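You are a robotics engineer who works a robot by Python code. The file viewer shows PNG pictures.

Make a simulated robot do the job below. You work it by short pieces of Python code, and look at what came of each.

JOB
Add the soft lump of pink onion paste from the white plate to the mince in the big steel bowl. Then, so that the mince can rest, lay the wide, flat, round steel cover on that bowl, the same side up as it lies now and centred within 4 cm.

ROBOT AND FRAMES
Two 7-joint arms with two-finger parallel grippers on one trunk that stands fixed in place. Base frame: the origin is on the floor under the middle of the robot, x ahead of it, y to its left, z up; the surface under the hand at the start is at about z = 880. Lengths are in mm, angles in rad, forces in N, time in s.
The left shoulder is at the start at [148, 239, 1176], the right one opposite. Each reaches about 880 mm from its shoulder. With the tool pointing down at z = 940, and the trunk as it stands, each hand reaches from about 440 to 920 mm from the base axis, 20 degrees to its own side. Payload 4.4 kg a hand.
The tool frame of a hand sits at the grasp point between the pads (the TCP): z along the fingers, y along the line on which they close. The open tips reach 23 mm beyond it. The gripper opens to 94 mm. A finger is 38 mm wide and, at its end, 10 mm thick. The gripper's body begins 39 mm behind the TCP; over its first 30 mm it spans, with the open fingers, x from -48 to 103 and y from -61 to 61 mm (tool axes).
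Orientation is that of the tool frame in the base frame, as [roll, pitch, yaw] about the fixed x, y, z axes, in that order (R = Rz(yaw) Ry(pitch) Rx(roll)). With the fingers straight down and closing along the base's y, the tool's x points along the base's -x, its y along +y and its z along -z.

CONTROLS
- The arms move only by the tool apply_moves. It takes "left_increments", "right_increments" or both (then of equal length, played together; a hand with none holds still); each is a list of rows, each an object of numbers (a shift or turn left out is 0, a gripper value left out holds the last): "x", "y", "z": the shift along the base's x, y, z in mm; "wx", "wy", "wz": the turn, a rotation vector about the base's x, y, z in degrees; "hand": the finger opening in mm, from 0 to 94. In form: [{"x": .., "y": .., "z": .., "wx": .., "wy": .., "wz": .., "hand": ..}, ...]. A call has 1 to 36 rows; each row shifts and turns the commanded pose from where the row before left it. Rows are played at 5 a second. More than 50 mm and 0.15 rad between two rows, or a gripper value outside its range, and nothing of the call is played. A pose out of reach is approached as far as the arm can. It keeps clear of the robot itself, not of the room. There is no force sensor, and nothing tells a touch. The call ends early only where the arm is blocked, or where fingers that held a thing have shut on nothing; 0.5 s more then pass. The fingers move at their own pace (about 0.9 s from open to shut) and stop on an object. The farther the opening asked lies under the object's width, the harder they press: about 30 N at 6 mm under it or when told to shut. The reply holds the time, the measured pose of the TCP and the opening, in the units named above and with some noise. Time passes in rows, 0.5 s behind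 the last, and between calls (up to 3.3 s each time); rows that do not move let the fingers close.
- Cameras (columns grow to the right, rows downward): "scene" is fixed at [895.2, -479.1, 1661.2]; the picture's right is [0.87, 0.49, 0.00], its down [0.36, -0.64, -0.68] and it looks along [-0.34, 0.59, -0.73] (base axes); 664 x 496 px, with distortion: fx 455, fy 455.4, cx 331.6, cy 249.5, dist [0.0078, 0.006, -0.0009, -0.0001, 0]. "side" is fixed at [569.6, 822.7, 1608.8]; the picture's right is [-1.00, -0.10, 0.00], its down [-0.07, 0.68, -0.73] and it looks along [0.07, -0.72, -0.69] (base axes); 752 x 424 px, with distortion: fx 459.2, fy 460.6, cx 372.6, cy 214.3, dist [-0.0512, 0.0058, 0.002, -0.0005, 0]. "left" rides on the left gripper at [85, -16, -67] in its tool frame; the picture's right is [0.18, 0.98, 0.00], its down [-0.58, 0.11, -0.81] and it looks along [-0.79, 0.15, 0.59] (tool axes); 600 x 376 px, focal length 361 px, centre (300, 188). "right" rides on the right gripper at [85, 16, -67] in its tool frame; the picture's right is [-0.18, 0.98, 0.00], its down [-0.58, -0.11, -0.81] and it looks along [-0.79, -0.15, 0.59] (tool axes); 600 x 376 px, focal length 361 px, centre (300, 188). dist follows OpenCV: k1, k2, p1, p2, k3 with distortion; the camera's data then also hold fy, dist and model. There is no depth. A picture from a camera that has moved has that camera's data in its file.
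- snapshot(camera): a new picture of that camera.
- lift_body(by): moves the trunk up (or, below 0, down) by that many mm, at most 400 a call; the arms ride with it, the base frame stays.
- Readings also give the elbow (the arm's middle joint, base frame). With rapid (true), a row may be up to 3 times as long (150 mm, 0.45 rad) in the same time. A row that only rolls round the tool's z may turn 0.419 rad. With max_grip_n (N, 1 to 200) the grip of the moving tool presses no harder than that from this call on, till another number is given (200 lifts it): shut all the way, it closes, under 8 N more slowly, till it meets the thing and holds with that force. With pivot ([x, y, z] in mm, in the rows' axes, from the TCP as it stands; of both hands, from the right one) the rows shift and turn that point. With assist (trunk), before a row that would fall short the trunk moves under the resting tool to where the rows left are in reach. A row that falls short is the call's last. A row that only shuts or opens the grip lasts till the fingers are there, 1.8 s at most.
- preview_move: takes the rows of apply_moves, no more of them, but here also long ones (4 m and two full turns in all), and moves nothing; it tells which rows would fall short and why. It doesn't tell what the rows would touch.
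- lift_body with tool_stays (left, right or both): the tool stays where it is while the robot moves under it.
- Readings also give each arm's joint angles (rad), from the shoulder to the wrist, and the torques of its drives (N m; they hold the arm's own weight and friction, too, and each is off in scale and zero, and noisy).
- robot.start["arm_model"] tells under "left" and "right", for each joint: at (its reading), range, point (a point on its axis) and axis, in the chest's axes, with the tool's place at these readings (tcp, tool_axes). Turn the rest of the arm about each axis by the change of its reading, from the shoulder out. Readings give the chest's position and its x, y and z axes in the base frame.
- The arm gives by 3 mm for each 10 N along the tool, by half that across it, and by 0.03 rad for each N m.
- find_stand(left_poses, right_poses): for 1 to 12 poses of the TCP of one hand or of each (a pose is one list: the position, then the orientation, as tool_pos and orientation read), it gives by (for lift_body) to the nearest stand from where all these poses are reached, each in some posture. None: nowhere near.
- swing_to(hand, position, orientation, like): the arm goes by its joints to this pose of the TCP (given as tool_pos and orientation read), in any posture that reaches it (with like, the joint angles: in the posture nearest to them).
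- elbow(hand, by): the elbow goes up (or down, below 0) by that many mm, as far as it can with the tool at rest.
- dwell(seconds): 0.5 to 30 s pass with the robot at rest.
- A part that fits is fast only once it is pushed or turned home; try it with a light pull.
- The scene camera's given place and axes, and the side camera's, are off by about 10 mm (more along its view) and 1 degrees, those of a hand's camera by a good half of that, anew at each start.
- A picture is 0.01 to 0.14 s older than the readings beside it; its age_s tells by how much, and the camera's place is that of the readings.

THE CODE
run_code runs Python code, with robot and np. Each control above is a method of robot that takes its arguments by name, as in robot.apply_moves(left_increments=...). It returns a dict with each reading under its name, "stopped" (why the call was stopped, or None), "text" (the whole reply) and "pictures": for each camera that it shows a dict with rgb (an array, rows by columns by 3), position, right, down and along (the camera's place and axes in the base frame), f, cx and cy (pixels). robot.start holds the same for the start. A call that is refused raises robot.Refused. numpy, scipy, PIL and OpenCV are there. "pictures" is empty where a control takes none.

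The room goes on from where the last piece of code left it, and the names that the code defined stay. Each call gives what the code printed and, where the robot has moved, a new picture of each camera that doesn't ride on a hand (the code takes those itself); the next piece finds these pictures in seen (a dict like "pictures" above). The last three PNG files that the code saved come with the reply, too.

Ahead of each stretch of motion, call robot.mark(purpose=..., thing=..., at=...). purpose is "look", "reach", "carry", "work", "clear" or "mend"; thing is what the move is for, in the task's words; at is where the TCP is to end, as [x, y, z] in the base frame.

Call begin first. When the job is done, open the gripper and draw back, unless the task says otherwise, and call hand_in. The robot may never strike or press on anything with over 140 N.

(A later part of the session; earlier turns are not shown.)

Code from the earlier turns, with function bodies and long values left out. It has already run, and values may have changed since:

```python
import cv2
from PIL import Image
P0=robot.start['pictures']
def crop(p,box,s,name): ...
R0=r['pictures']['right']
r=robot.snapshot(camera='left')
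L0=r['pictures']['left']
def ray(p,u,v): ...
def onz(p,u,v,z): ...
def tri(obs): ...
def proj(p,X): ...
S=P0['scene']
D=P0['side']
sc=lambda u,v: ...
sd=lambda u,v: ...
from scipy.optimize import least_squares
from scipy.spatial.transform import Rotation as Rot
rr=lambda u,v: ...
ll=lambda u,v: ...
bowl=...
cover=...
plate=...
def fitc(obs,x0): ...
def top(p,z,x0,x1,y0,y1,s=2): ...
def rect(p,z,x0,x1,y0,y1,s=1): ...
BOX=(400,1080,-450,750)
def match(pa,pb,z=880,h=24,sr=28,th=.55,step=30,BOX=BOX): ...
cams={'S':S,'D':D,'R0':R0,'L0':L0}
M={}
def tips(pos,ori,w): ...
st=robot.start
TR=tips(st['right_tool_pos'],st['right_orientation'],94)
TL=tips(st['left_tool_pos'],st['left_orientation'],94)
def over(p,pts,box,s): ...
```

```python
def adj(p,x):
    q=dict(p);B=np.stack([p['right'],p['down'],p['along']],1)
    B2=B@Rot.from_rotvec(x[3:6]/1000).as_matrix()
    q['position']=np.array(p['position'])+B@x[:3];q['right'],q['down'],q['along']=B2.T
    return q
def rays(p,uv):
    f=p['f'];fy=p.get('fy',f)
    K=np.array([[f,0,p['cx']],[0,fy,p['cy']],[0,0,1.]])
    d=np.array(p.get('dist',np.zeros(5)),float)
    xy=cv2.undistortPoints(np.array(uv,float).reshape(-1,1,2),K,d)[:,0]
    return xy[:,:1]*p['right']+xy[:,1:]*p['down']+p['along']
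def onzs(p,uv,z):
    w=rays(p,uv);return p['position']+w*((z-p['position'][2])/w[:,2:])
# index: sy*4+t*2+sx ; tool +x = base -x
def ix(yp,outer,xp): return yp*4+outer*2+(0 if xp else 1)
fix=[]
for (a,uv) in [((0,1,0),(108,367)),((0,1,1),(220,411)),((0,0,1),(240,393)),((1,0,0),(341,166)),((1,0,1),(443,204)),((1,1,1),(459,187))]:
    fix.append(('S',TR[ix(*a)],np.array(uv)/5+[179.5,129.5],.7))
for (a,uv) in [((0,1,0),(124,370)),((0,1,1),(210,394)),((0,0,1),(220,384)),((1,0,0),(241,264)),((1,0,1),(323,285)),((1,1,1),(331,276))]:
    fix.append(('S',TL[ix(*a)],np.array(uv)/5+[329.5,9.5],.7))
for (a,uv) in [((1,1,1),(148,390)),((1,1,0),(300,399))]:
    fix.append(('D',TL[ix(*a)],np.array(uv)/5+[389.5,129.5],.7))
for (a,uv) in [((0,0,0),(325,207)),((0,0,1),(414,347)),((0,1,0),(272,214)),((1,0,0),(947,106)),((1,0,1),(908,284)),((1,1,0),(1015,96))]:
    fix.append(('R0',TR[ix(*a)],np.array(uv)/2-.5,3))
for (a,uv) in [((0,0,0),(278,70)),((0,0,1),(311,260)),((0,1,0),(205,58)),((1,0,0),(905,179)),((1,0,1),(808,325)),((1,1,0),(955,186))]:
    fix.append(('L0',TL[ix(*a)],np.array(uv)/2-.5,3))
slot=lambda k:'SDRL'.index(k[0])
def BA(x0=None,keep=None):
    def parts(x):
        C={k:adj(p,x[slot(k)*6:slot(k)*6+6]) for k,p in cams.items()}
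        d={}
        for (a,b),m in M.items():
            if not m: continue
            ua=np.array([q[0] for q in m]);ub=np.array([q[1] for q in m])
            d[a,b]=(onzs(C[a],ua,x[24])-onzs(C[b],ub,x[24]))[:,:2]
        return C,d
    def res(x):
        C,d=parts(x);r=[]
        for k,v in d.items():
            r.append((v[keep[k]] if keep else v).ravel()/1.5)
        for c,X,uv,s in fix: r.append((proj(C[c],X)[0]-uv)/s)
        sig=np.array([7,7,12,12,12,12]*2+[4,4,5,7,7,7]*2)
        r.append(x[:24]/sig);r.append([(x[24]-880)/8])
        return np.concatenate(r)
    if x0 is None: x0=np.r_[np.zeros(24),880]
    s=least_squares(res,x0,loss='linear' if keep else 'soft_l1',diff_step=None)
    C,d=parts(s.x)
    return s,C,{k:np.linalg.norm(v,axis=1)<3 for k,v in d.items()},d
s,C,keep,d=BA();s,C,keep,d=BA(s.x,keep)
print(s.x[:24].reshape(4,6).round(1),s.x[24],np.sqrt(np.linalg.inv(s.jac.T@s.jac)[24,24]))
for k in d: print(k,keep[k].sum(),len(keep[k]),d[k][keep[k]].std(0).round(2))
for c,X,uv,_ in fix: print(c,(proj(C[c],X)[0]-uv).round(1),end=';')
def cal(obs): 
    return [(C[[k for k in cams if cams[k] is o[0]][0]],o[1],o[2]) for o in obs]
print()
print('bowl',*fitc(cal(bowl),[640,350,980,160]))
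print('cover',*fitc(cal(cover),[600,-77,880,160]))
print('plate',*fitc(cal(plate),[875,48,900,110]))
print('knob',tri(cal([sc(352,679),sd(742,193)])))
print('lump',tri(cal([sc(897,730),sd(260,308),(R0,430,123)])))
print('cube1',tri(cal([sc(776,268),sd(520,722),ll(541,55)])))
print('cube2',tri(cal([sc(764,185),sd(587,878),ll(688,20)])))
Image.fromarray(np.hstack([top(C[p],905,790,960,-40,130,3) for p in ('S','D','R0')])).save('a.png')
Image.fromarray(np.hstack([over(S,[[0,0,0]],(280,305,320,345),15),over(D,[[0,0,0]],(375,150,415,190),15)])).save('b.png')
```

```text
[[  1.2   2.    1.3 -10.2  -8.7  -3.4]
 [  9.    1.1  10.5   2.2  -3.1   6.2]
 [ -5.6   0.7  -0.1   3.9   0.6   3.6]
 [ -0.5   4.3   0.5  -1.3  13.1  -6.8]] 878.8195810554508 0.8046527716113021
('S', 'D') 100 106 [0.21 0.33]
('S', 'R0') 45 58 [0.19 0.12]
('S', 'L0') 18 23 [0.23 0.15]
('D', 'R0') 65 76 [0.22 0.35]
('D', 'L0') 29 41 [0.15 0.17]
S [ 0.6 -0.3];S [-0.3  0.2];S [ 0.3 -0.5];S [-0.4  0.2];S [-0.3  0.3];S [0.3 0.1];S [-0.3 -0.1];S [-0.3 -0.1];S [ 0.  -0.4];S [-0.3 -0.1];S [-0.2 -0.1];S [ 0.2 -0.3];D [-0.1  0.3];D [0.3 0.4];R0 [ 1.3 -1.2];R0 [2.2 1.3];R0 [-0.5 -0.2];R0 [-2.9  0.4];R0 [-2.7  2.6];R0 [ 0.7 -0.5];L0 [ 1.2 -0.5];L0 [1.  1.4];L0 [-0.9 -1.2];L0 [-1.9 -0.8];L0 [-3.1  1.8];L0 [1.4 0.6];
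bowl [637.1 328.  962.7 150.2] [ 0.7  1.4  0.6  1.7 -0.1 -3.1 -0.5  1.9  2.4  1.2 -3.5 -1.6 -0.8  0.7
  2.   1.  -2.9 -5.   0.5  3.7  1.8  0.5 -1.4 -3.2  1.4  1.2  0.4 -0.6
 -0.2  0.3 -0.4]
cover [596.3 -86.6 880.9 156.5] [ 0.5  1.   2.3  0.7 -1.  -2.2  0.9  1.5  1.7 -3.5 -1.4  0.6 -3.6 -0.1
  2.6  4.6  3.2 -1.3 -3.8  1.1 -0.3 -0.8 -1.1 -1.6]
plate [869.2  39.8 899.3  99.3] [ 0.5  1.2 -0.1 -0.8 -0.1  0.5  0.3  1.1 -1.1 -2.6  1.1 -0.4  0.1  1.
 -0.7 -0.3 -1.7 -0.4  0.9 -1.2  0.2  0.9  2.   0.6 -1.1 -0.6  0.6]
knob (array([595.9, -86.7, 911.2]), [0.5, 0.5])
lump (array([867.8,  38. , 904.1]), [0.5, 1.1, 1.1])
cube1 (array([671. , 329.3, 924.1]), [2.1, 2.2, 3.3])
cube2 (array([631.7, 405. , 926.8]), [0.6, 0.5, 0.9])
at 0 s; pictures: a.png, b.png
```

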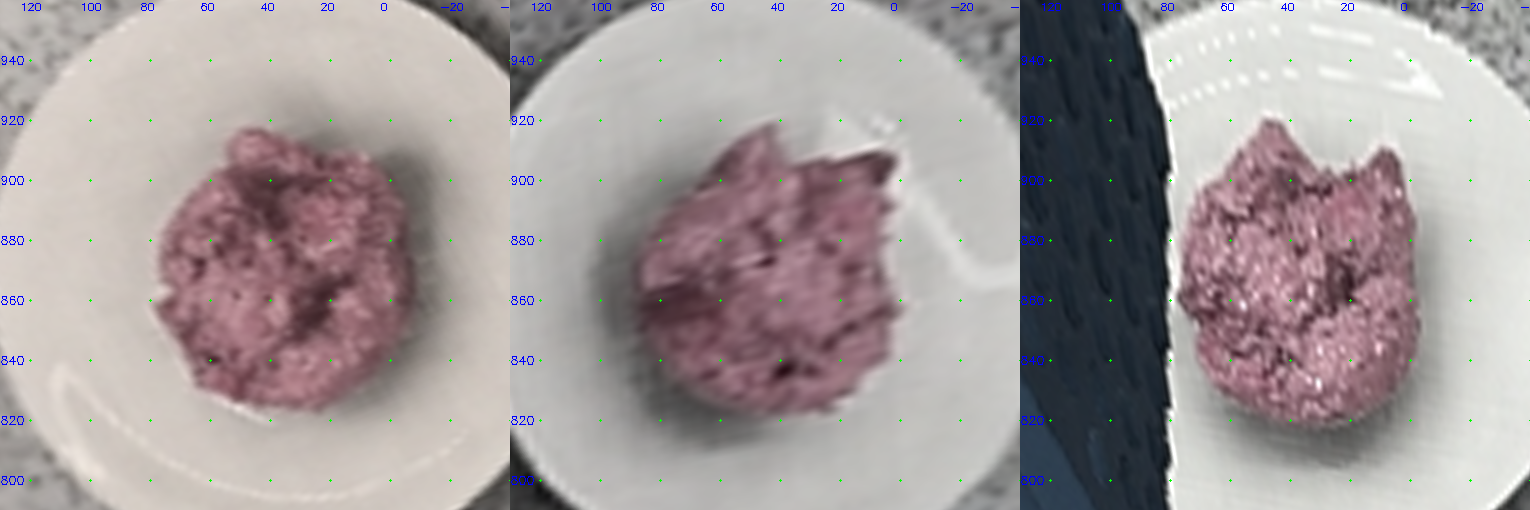

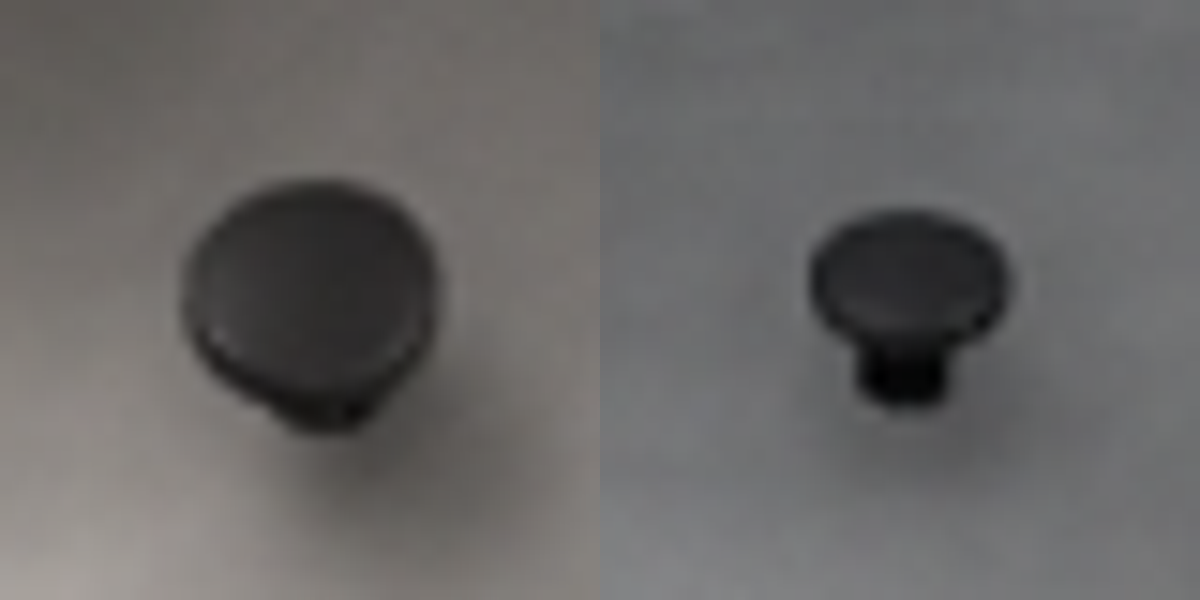

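```python
XC=s.x.copy()
def sweep(ps,box,zs,sg=5,sc_=1):
    best=[]
    for z in zs:
        gs=[]
        for p in ps:
            g=cv2.cvtColor(rect(p,z,*box,sc_),cv2.COLOR_RGB2GRAY).astype(np.float32)
            g=cv2.GaussianBlur(g,(0,0),1.2*sc_)-cv2.GaussianBlur(g,(0,0),5*sc_);gs.append(g)
        G=lambda a:cv2.GaussianBlur(a,(0,0),sg*sc_)
        n=[G(gs[i]*gs[j])/np.sqrt(G(gs[i]**2)*G(gs[j]**2)+1) for i in range(len(gs)) for j in range(i)]
        best.append(np.mean(n,0))
    best=np.array(best);return np.array(zs)[best.argmax(0)],best.max(0)
np.set_printoptions(linewidth=200,suppress=True)
Z,Q=sweep([C['S'],C['D'],C['R0']],(810,930,-20,100),np.arange(880,930,1.))
print(np.where(Q>.45,Z,0)[10:-5:10,10:-5:10].astype(int))
Z,Q=sweep([C['S'],C['D']],(540,740,230,430),np.arange(885,960,1.),8)
print(np.where(Q>.4,Z,0)[20::20,20::20].astype(int))
k1=lambda u,v:(C['S'],279.5+u/15,304.5+v/15);k2=lambda u,v:(C['D'],374.5+(u-600)/15,149.5+v/15)
print('knob top',tri([k1(312,283),k2(910,270)]),'stem base',tri([k1(323,385),k2(903,383)]))
print('dia',np.linalg.norm(onz(*k1(183,295),908)-onz(*k1(440,290),908)),np.linalg.norm(onz(*k2(808,282),908)-onz(*k2(1011,282),908)))
dn=[np.pi,0,np.pi]
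for kw in [dict(left_poses=[[866,37,908]+dn,[866,37,1020]+dn,[637,328,950]+dn]),
           dict(right_poses=[[866,37,908]+dn,[866,37,1020]+dn,[637,328,950]+dn]),
           dict(right_poses=[[596,-87,918]+dn,[637,328,1000]+dn,[637,328,1040]+dn]),
           dict(left_poses=[[596,-87,918]+dn,[637,328,1000]+dn,[637,328,1040]+dn])]:
    print(list(kw),robot.find_stand(**kw)['text'])
```

```text
[[  0 890 901 905 906 906   0   0   0   0   0]
 [  0   0   0   0   0   0   0   0   0   0   0]
 [886   0   0   0   0   0   0   0 887 882   0]
 [  0   0   0   0   0 914   0   0   0   0 893]
 [  0   0 919 918 917   0   0   0   0 894 893]
 [  0   0   0 916 917   0   0 909   0 892 893]
 [  0   0   0   0 917 918 919   0   0   0   0]
 [  0   0   0   0 915 918 914 917   0   0 894]
 [  0   0   0   0   0   0 914   0   0   0 894]
 [  0 892   0 891 892   0 885 880 893 892 887]
 [  0   0   0 886 887 888 887 885 880 880 881]]
[[939   0 913   0 915   0 893   0 942]
 [914 913   0   0   0   0 915   0 908]
 [915 910 911   0 924 922 923   0 922]
 [915 919 918 934 923   0   0   0 902]
 [926   0   0 916   0 918 917   0 901]
 [926 914   0 915   0 917 916   0 914]
 [920 917 920   0   0 916 915   0 897]
 [927 907 916 913   0 912   0   0   0]
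 [926 918 913   0   0   0 918 914   0]]
knob top (array([596. , -86.6, 911.9]), [0.1, 0.1]) stem base (array([596.4, -86.8, 888.2]), [0.2, 0.2])
dia 33.33247776093823 33.395779524931726
['left_poses'] by: -100.0
['right_poses'] by: None
['right_poses'] by: None
['left_poses'] by: 0.0
at 0 s; pictures: scene, side
```

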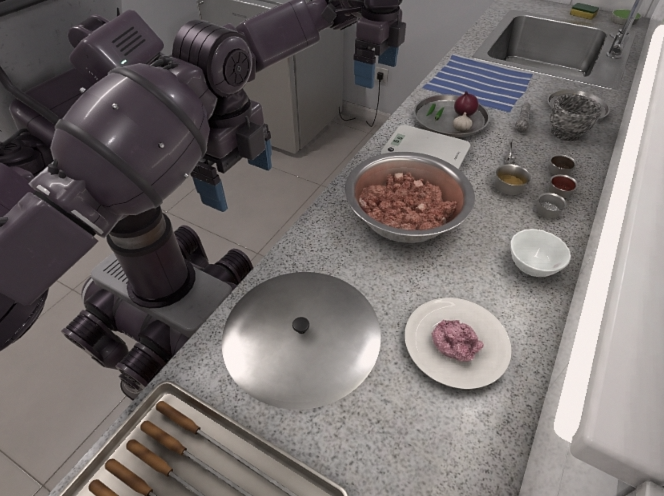

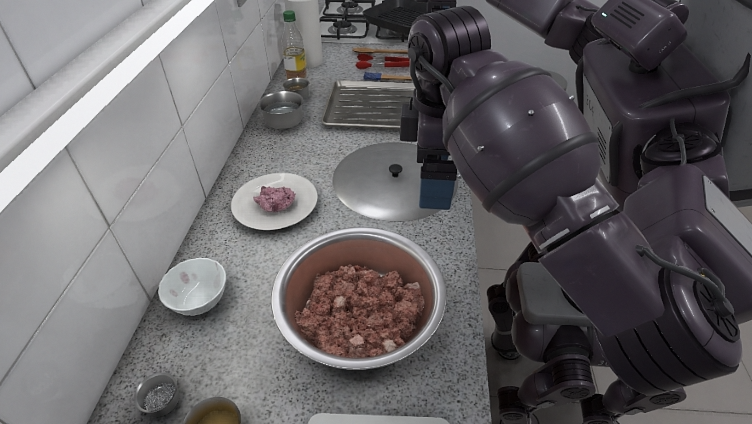

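```python
p0=np.array(st['left_tool_pos'])
def prow(a,b,**k): 
    d=np.array(b)-np.array(a);return dict(x=float(d[0]),y=float(d[1]),z=float(d[2]),**k)
for wy in (0,-10,-15):
    r=robot.preview_move(left_increments=[prow(p0,[850,37,1000],wy=wy),prow([850,37,1000],[866,37,912]),prow([866,37,912],[850,50,1020]),prow([850,50,1020],[637,328,1020]),dict(z=-70)])
    print(wy,r['text'])
# light strip / ledge
for u,v in [(566,437),(610,240),(660,30)]:
    print([onz(C['S'],u,v,z).round() for z in (1150,1250,1300,1350,1400)])
for u,v in [(0,192),(100,100),(205,0)]:
    print([onz(C['D'],u,v,z).round() for z in (1150,1250,1300,1350,1400)])
```

```text
0 left hand would fall short: row 1, 2, 3 (row 1: the arm is stretched; short by 8.0 mm and 0.0 rad; another posture of the arm reaches the last pose; with assist the robot looks for a place from which the rows are in reach)
-10 left hand would fall short: row 2 (row 2: the arm is stretched; short by 7.0 mm and 0.0 rad; another posture of the arm reaches the last pose; with assist the robot looks for a place from which the rows are in reach)
-15 every row is in reach
[array([1024., -190., 1150.]), array([ 999., -247., 1250.]), array([ 986., -275., 1300.]), array([ 974., -304., 1350.]), array([ 961., -332., 1400.])]
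[array([1022.,  153., 1150.]), array([ 998.,   29., 1250.]), array([ 985.,  -34., 1300.]), array([ 973.,  -96., 1350.]), array([ 961., -158., 1400.])]
[array([1022., 1036., 1150.]), array([ 997.,  738., 1250.]), array([ 985.,  589., 1300.]), array([ 973.,  440., 1350.]), array([ 960.,  292., 1400.])]
[array([1202.,  337., 1150.]), array([1060.,  443., 1250.]), array([ 989.,  496., 1300.]), array([ 918.,  549., 1350.]), array([ 847.,  602., 1400.])]
[array([1192.,   49., 1150.]), array([1052.,  219., 1250.]), array([ 982.,  304., 1300.]), array([ 912.,  389., 1350.]), array([ 842.,  474., 1400.])]
[array([1196., -546., 1150.]), array([1055., -244., 1250.]), array([ 985.,  -93., 1300.]), array([ 914.,   58., 1350.]), array([ 844.,  209., 1400.])]
at 0 s; pictures: scene, side
```

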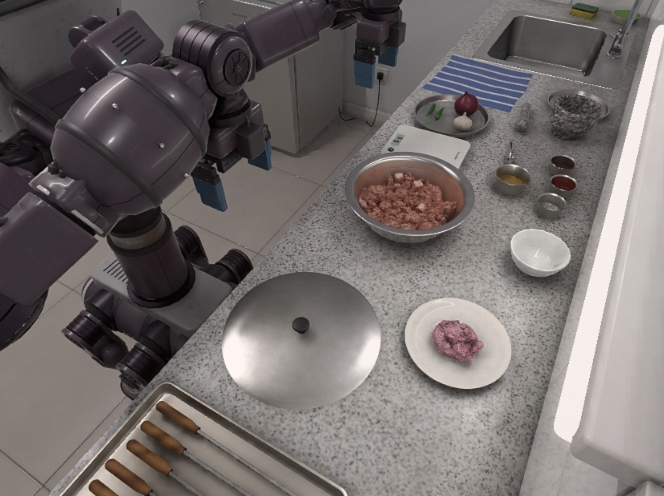

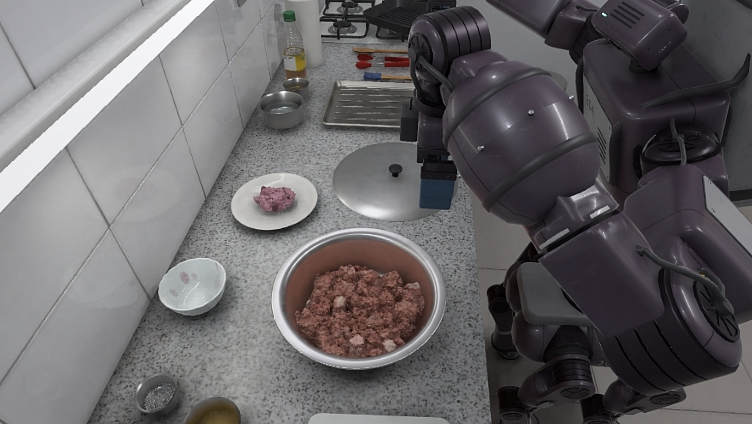

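```python
robot.mark(purpose='reach',thing='lump of pink onion paste',at=[866,37,914])
r=robot.lift_body(by=-100);print(r['text'])
p0=np.array(r['left_tool_pos']);last=r
print(robot.preview_move(left_increments=[prow(p0,[850,37,990]),prow([850,37,990],[866,37,912]),prow([866,37,912],[850,50,1020]),prow([850,50,1020],[637,328,1020]),dict(z=-70)])['text'])
```

```text
time_s: 1.8
left_tool_pos: [523.6, 333.4, 1144.3]
left_orientation: [3.14, 0.004, 3.14]
left_grip_width: 93.8
left_joint angles: [1.553, 1.777, -0.213, 2.159, 2.138, -1.99, 1.03]
left_joint torques: [7.96, 9.45, 8.42, -1.12, 0.3, -0.03, 0.44]
left_elbow: [344.2, 588.1, 1151.4]
right_tool_pos: [517.5, -100.9, 1164.4]
right_orientation: [3.135, 0.007, -3.141]
right_grip_width: 94.0
right_joint angles: [2.25, 1.054, -0.724, 2.14, -1.004, 2.009, -1.363]
right_joint torques: [17.11, 2.67, 5.61, -4.2, 0.14, -0.27, 0.4]
right_elbow: [557.9, -406.3, 1161.5]
trunk travel left (down, up): [-78.0, 311.0]
chest position: [181.5, 0.3, 1068.6]
chest axes: [[0.8092, 0.0001, -0.5875], [-0.0001, 1.0, 0.0], [0.5875, 0.0001, 0.8092]]
every row is in reach
at 2 s; pictures: scene, side
```

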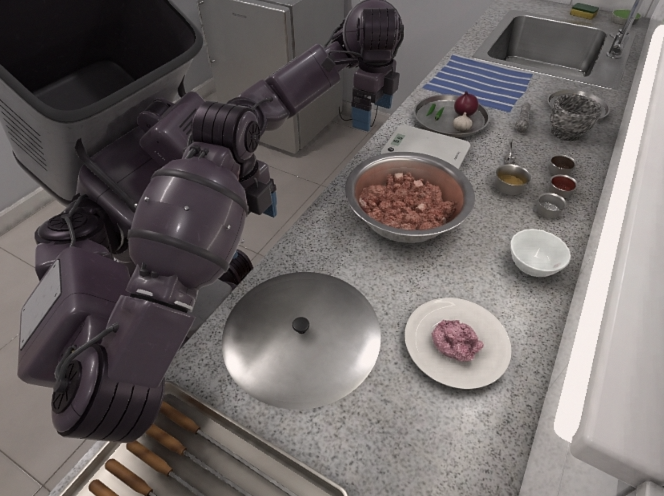

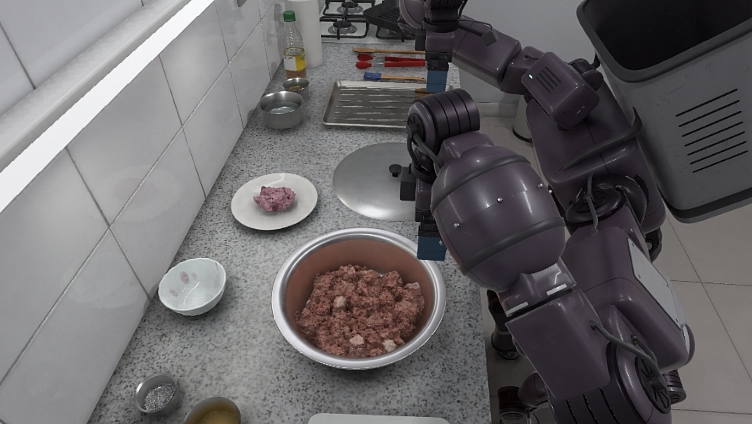

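```python
from math import comb
def bez(pts,n=400):
    pts=np.array(pts,float);k=len(pts)-1;t=np.linspace(0,1,n)[:,None]
    return sum(comb(k,i)*t**i*(1-t)**(k-i)*pts[i] for i in range(k+1))
def rows_of(curve,n,rv=(0,0,0),hand=None):
    L=np.r_[0,np.cumsum(np.linalg.norm(np.diff(curve,axis=0),axis=1))]
    t=(np.arange(n)+.5)/n;v=np.minimum(1,np.minimum(t,1-t)/.25);u=np.r_[0,np.cumsum(v)]/v.sum()
    Pp=np.stack([np.interp(u*L[-1],L,curve[:,i]) for i in range(3)],1)
    out=[]
    for i in range(n):
        w=np.array(rv)*(u[i+1]-u[i])
        d=prow(Pp[i],Pp[i+1],wx=float(w[0]),wy=float(w[1]),wz=float(w[2]))
        if hand and i in hand: d['hand']=hand[i]
        out.append(d)
    return out
def rv_to(cur,tgt): return (Rot.from_euler('xyz',tgt)*Rot.from_euler('xyz',cur).inv()).as_rotvec(degrees=True)
rows=rows_of(bez([p0,[860,42,1090],[866,37,965]]),16,rv_to(last['left_orientation'],dn))
print(max(np.linalg.norm([q['x'],q['y'],q['z']]) for q in rows))
pv=robot.preview_move(left_increments=rows)['text'];print(pv)
if 'every row' in pv:
    last=robot.apply_moves(left_increments=rows);print(last['text'])
    L1=robot.snapshot(camera='left')['pictures']['left']
    crop(L1,(0,0,600,376),2,'a.png')
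    Image.fromarray(top(adj(L1,XC[18:24]),903,790,960,-40,130,4)).save('b.png')
```

```text
42.614751332317624
every row is in reach
time_s: 5.6
left_tool_pos: [870.7, 36.5, 961.4]
left_orientation: [3.141, -0.002, 3.139]
left_grip_width: 93.8
left_joint angles: [2.206, 0.644, -1.3, 0.953, 1.602, -1.639, 0.796]
left_joint torques: [28.73, 5.94, 10.0, 1.64, 0.36, 0.04, 0.37]
left_elbow: [607.4, 263.0, 1098.7]
right_tool_pos: [520.3, -101.0, 1161.5]
right_orientation: [3.138, -0.002, -3.142]
right_grip_width: 94.0
right_joint angles: [2.243, 1.054, -0.724, 2.14, -1.005, 2.009, -1.365]
right_joint torques: [18.37, 3.29, 6.14, -3.37, 0.31, -0.23, 0.35]
right_elbow: [556.4, -403.4, 1159.6]
left joints allow a turn about the tool's z of: [3.665, -2.094]
trunk travel left (down, up): [-78.0, 311.0]
chest position: [183.2, -0.4, 1068.1]
chest axes: [[0.807, 0.0, -0.5905], [0.0, 1.0, 0.0], [0.5905, 0.0, 0.807]]
at 6 s; pictures: scene, side, a.png, b.png
```

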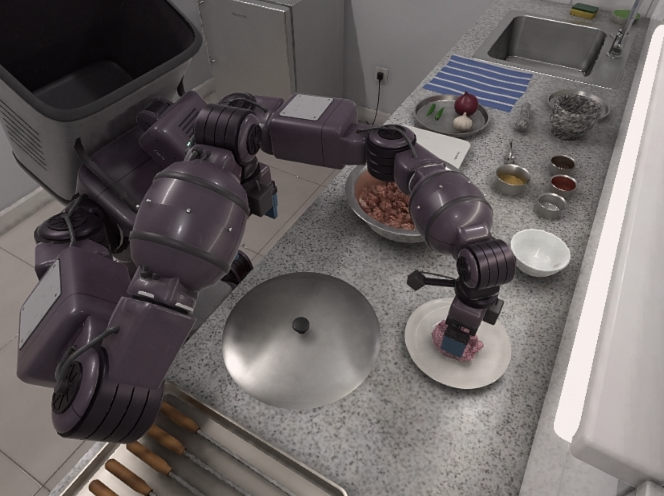

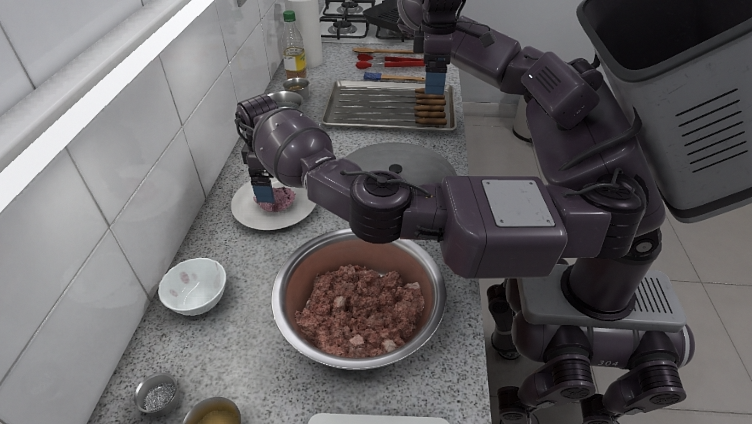

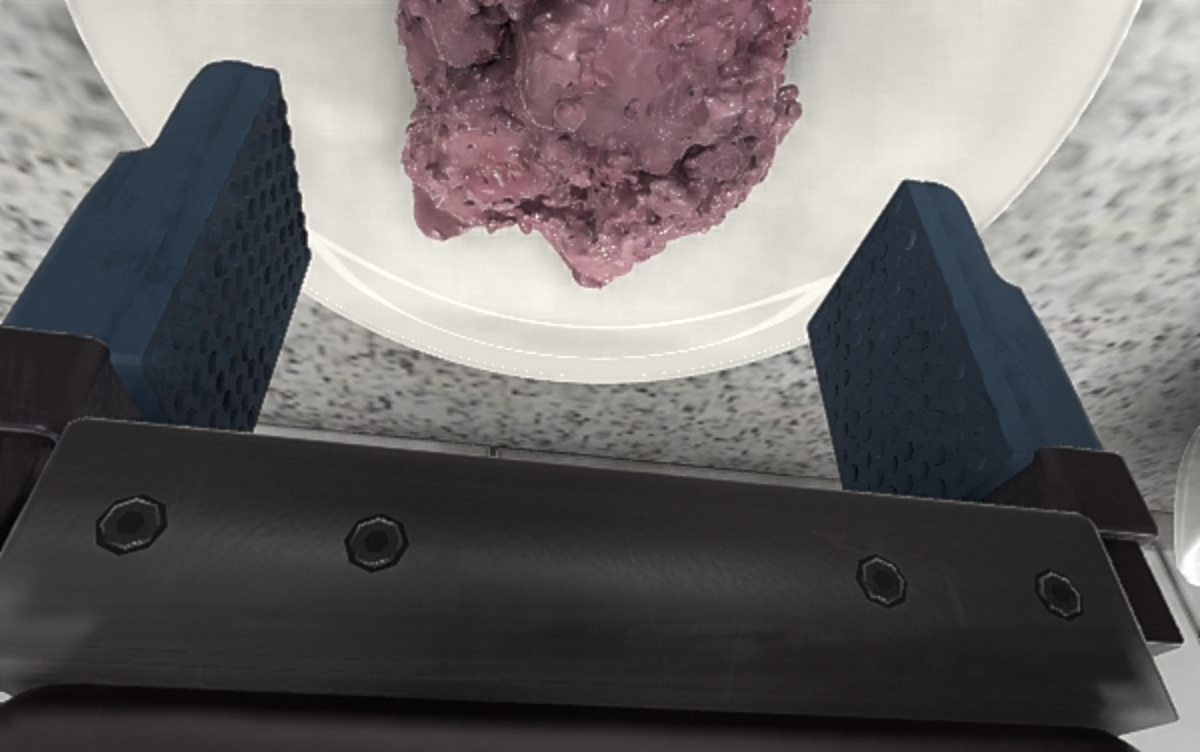

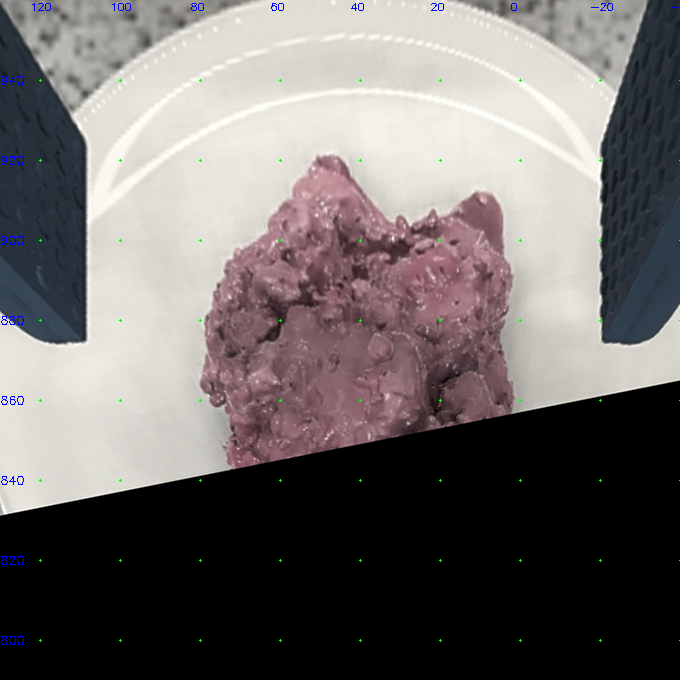

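```python
cur=np.array(last['left_tool_pos'])
rows=rows_of(bez([cur,[866,39.5,950],[866,39.5,940],[866,39.5,914]]),6)
last=robot.apply_moves(left_increments=rows);print(last['text'])
L2=robot.snapshot(camera='left')['pictures']['left'];crop(L2,(0,0,600,376),2,'a.png')
if not last['stopped'] and abs(last['left_tool_pos'][2]-914)<2.5:
    last=robot.apply_moves(left_increments=[dict(hand=52),{},{}],max_grip_n=6);print(last['text'])
    L3=robot.snapshot(camera='left')['pictures']['left'];crop(L3,(0,0,600,376),2,'b.png')
```

```text
time_s: 7.3
left_tool_pos: [865.2, 41.5, 913.7]
left_orientation: [3.141, -0.002, 3.139]
left_grip_width: 93.8
left_joint angles: [2.147, 0.658, -1.328, 1.007, 1.587, -1.569, 0.82]
left_joint torques: [28.62, 5.93, 10.04, 2.12, 0.26, 0.05, 0.44]
left_elbow: [606.8, 272.3, 1077.0]
right_tool_pos: [520.0, -101.1, 1161.8]
right_orientation: [3.138, -0.002, -3.142]
right_grip_width: 94.0
right_joint angles: [2.244, 1.054, -0.724, 2.138, -1.005, 2.009, -1.365]
right_joint torques: [18.13, 3.65, 6.15, -3.93, 0.17, -0.3, 0.35]
right_elbow: [556.5, -404.9, 1160.7]
left joints allow a turn about the tool's z of: [3.665, -2.094]
trunk travel left (down, up): [-78.0, 311.0]
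chest position: [183.2, -0.5, 1068.0]
chest axes: [[0.8068, 0.0001, -0.5908], [0.0, 1.0, 0.0001], [0.5908, 0.0, 0.8068]]
time_s: 11.2
left_tool_pos: [865.1, 41.4, 914.1]
left_orientation: [-3.14, -0.001, 3.139]
left_grip_width: 52.6
left_joint angles: [2.147, 0.658, -1.326, 1.009, 1.588, -1.569, 0.822]
left_joint torques: [28.83, 6.21, 10.27, 1.73, 0.36, -0.01, 0.36]
left_elbow: [605.9, 270.9, 1077.9]
right_tool_pos: [520.1, -101.0, 1161.6]
right_orientation: [3.138, -0.002, -3.142]
right_grip_width: 94.0
right_joint angles: [2.244, 1.054, -0.724, 2.138, -1.005, 2.009, -1.365]
right_joint torques: [18.08, 2.86, 6.91, -3.63, 0.14, -0.26, 0.35]
right_elbow: [557.1, -407.5, 1161.1]
left joints allow a turn about the tool's z of: [3.665, -2.094]
trunk travel left (down, up): [-78.0, 311.0]
chest position: [183.2, -0.4, 1067.9]
chest axes: [[0.8067, 0.0, -0.591], [0.0, 1.0, 0.0], [0.591, 0.0, 0.8067]]
at 11 s; pictures: scene, side, a.png, b.png
```

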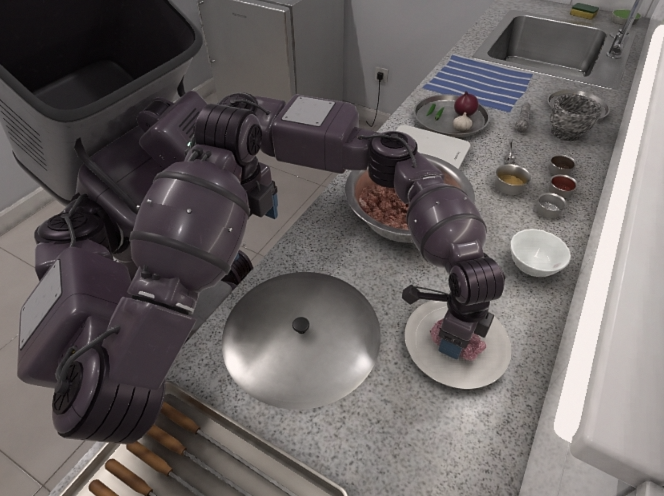

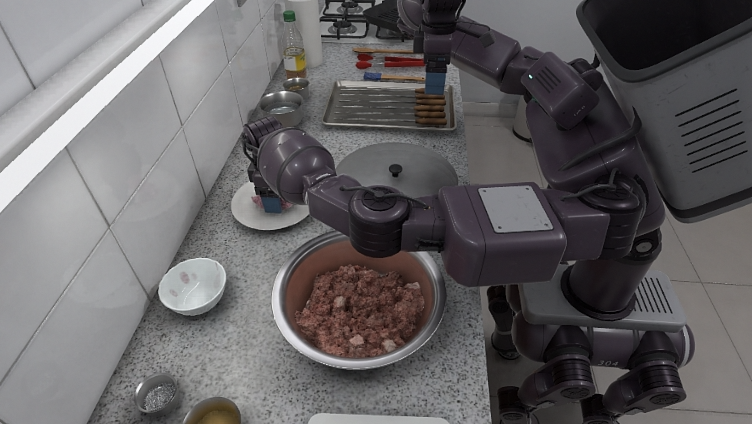

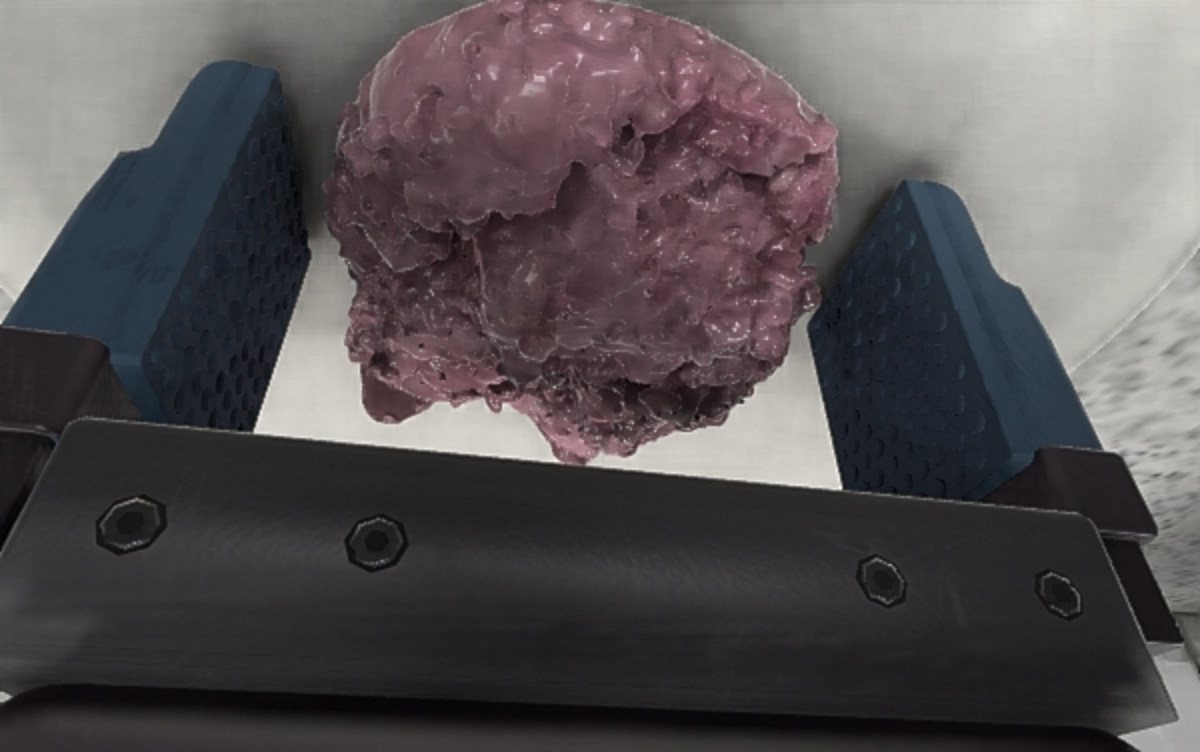

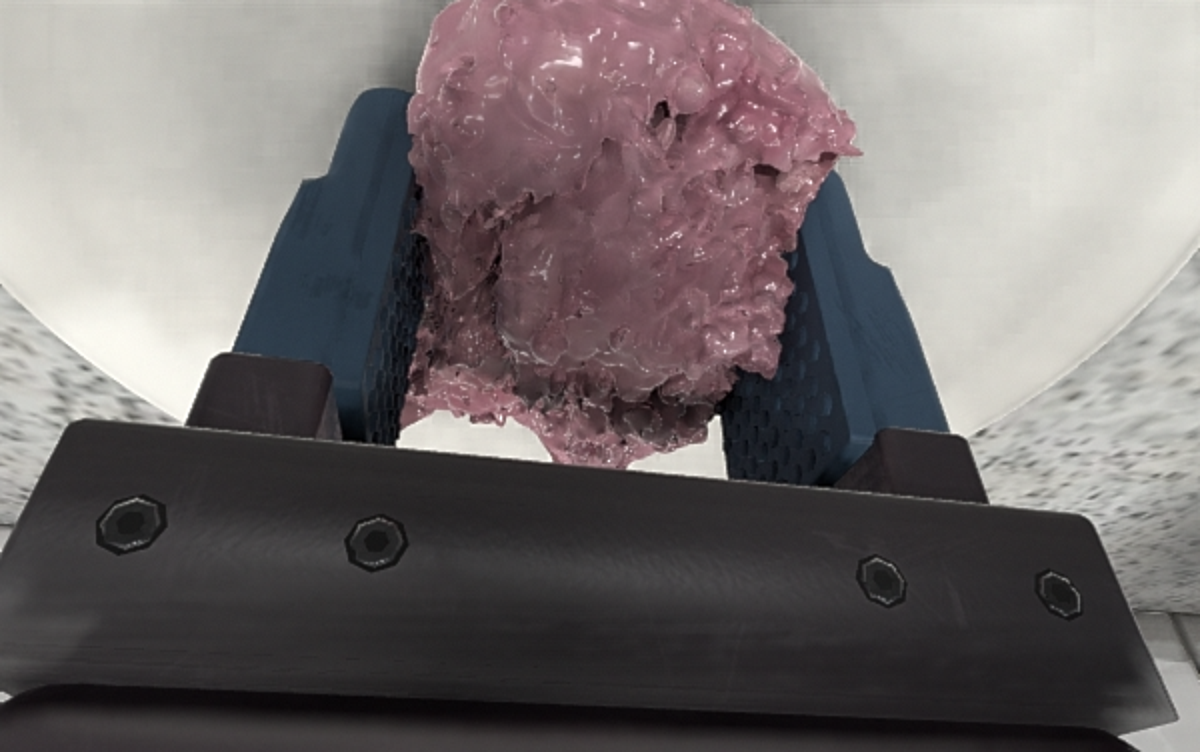

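```python
def brief(r): print({k:(np.round(r[k],3).tolist() if r[k] is not None and not isinstance(r[k],str) else r[k]) for k in ('stopped','time_s','left_tool_pos','left_orientation','left_grip_width','left_elbow','left_joint angles','left_joint torques','right_tool_pos','right_elbow')})
robot.mark(purpose='carry',thing='lump of pink onion paste',at=[640,328,955])
cur=np.array(last['left_tool_pos'])
last=robot.apply_moves(left_increments=rows_of(bez([cur,cur+[0,0,30],cur+[-4,4,55]]),6));brief(last)
L4=robot.snapshot(camera='left')['pictures']['left'];crop(L4,(0,0,600,376),2,'a.png')
q=robot.snapshot(camera='scene')['pictures']['scene'];crop(q,(380,250,540,400),5,'b.png')
q=robot.snapshot(camera='side')['pictures']['side'];crop(q,(200,130,340,250),6,'c.png')
```

```text
{'stopped': None, 'time_s': 12.7, 'left_tool_pos': [861.3, 45.1, 968.2], 'left_orientation': [-3.14, -0.001, 3.139], 'left_grip_width': 52.3, 'left_elbow': [608.6, 278.4, 1100.0], 'left_joint angles': [2.204, 0.688, -1.286, 1.028, 1.606, -1.651, 0.829], 'left_joint torques': [29.69, 5.85, 10.86, 1.54, 0.35, -0.1, 0.23], 'right_tool_pos': [520.3, -101.0, 1161.5], 'right_elbow': [557.1, -407.5, 1161.1]}
at 13 s; pictures: scene, side, a.png, b.png, c.png
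```

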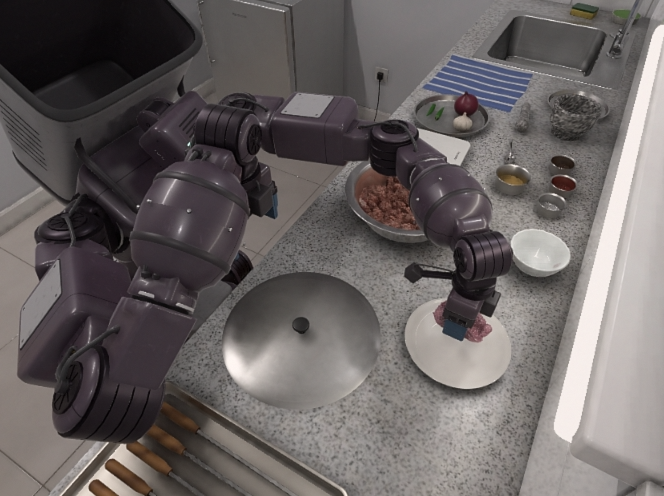

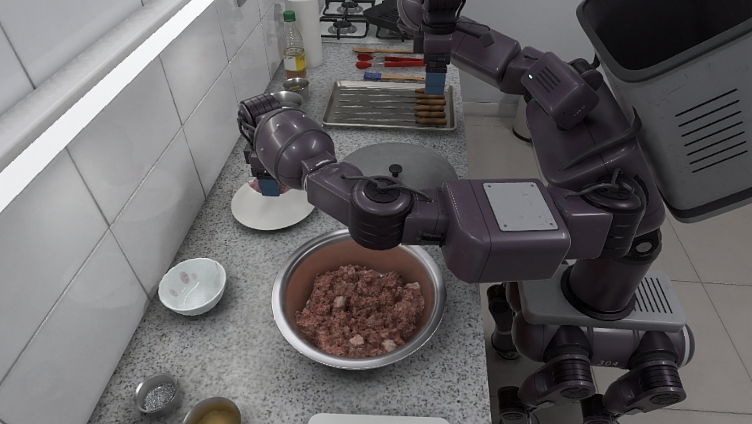

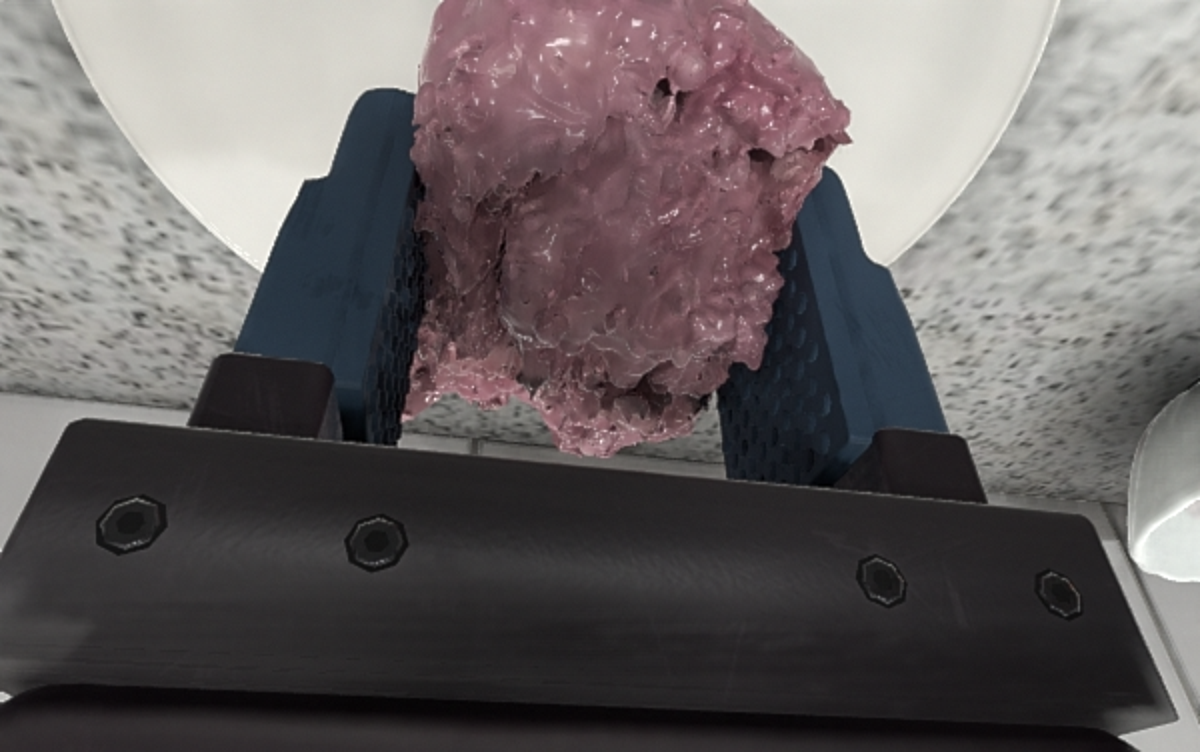

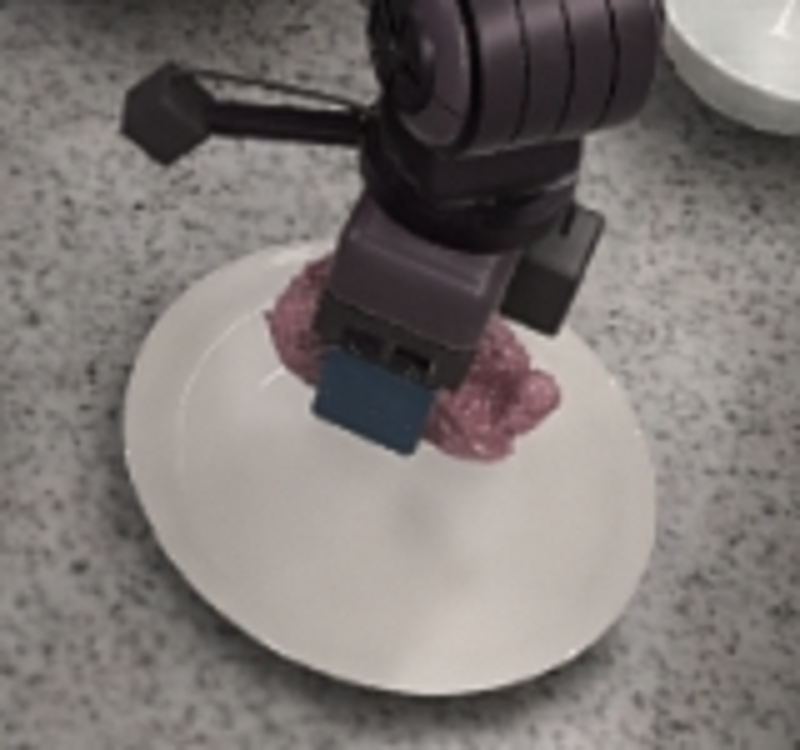

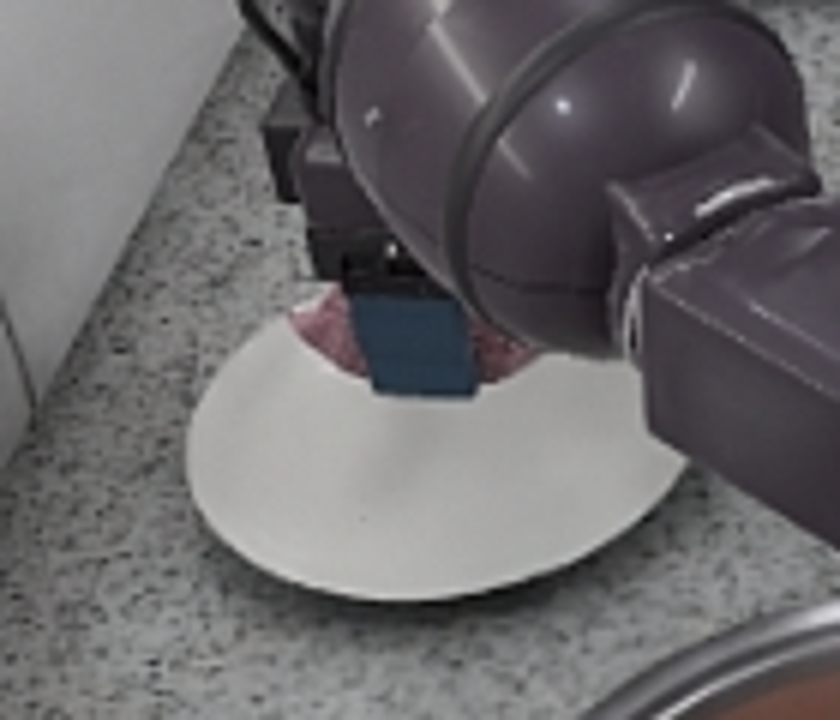

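```python
cur=np.array(last['left_tool_pos']);tgt=[628,324,953]
cv=bez([cur,[850,60,1050],[700,230,1050],[628,324,1060],tgt])
rad=np.linalg.norm(cv[:,:2]-[637,328],axis=1);print('lowest TCP near rim',cv[(rad<210)&(rad>70),2].min())
rows=rows_of(cv,18)
pv=robot.preview_move(left_increments=rows)['text'];print(pv)
if 'every row' in pv and cv[(rad<210)&(rad>70),2].min()>1015:
    robot.mark(purpose='carry',thing='lump of pink onion paste',at=tgt)
    last=robot.apply_moves(left_increments=rows);brief(last)
    L5=robot.snapshot(camera='left')['pictures']['left'];crop(L5,(0,0,600,376),2,'a.png')
    q=robot.snapshot(camera='scene')['pictures']['scene'];crop(q,(330,110,490,260),5,'b.png')
```

```text
lowest TCP near rim 1033.5352051176642
every row is in reach
{'stopped': None, 'time_s': 16.8, 'left_tool_pos': [627.6, 322.5, 954.3], 'left_orientation': [-3.14, -0.002, 3.139], 'left_grip_width': 52.1, 'left_elbow': [387.3, 572.7, 1138.2], 'left_joint angles': [1.918, 1.702, -1.208, 2.117, 1.744, -1.491, 0.885], 'left_joint torques': [12.3, 7.07, 10.88, 0.43, 0.25, -0.13, 0.44], 'right_tool_pos': [520.2, -101.1, 1161.4], 'right_elbow': [555.5, -402.4, 1157.5]}
at 17 s; pictures: scene, side, a.png, b.png
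```

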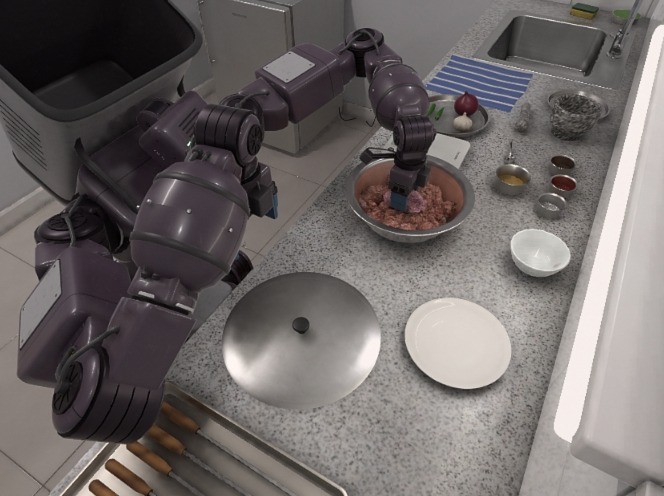

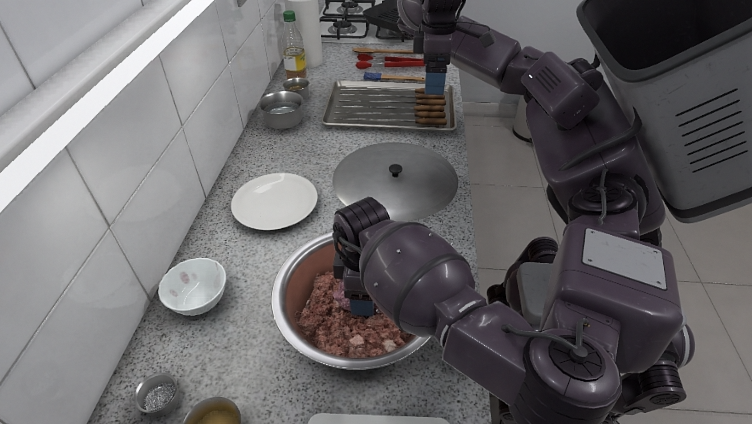

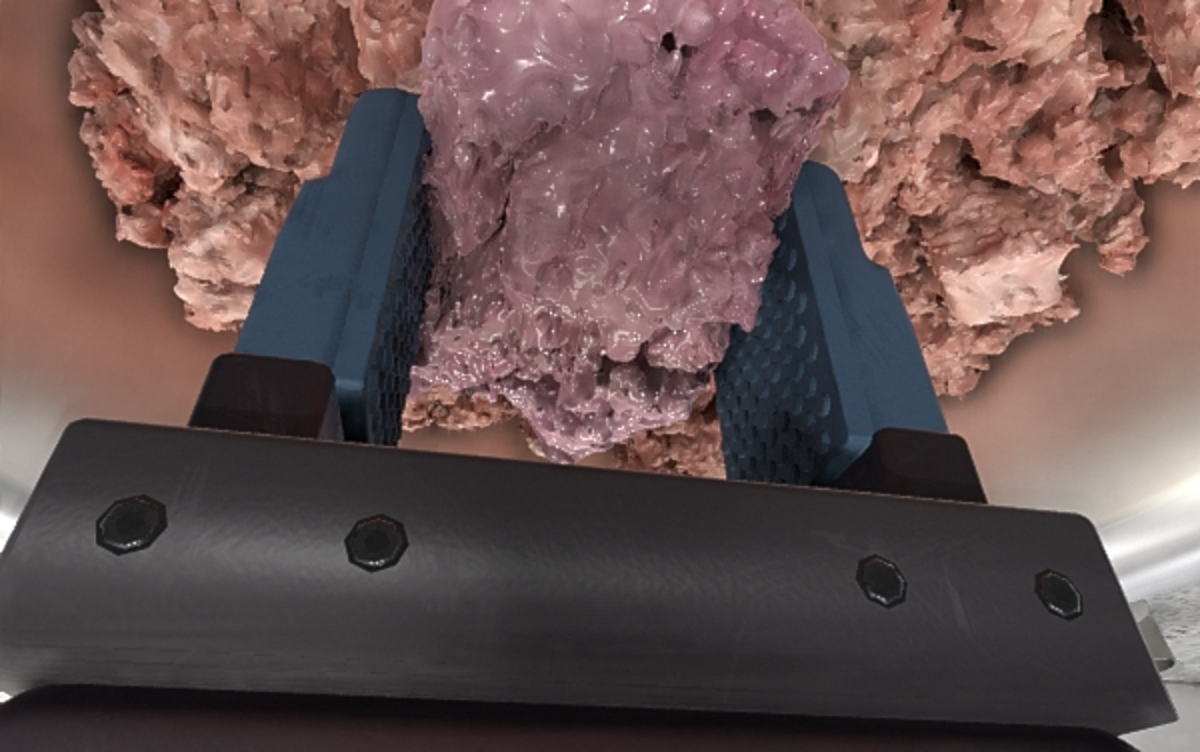

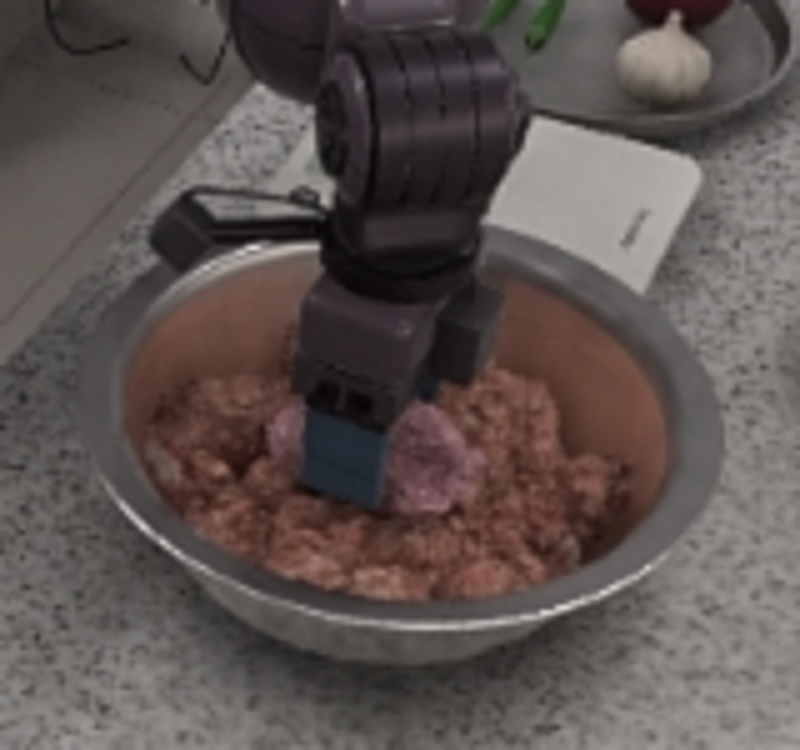

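```python
cur=np.array(last['left_tool_pos']);tgt=[627,316,1020]
robot.mark(purpose='clear',thing='lump of pink onion paste',at=tgt)
last=robot.apply_moves(left_increments=[dict(hand=92)]+rows_of(bez([cur,cur+[0,0,45],tgt]),5));brief(last)
L6=robot.snapshot(camera='left')['pictures']['left'];crop(L6,(0,0,600,376),2,'a.png')
q=robot.snapshot(camera='scene')['pictures']['scene'];crop(q,(330,110,490,260),5,'b.png')
```

```text
{'stopped': None, 'time_s': 18.9, 'left_tool_pos': [627.6, 317.2, 1020.6], 'left_orientation': [-3.14, -0.002, 3.139], 'left_grip_width': 91.8, 'left_elbow': [388.0, 565.8, 1150.6], 'left_joint angles': [2.063, 1.703, -1.18, 2.086, 1.848, -1.628, 0.892], 'left_joint torques': [11.88, 3.97, 10.93, -1.08, 0.33, 0.1, 0.35], 'right_tool_pos': [520.1, -100.9, 1161.7], 'right_elbow': [556.6, -407.9, 1155.1]}
at 19 s; pictures: scene, side, a.png, b.png
```

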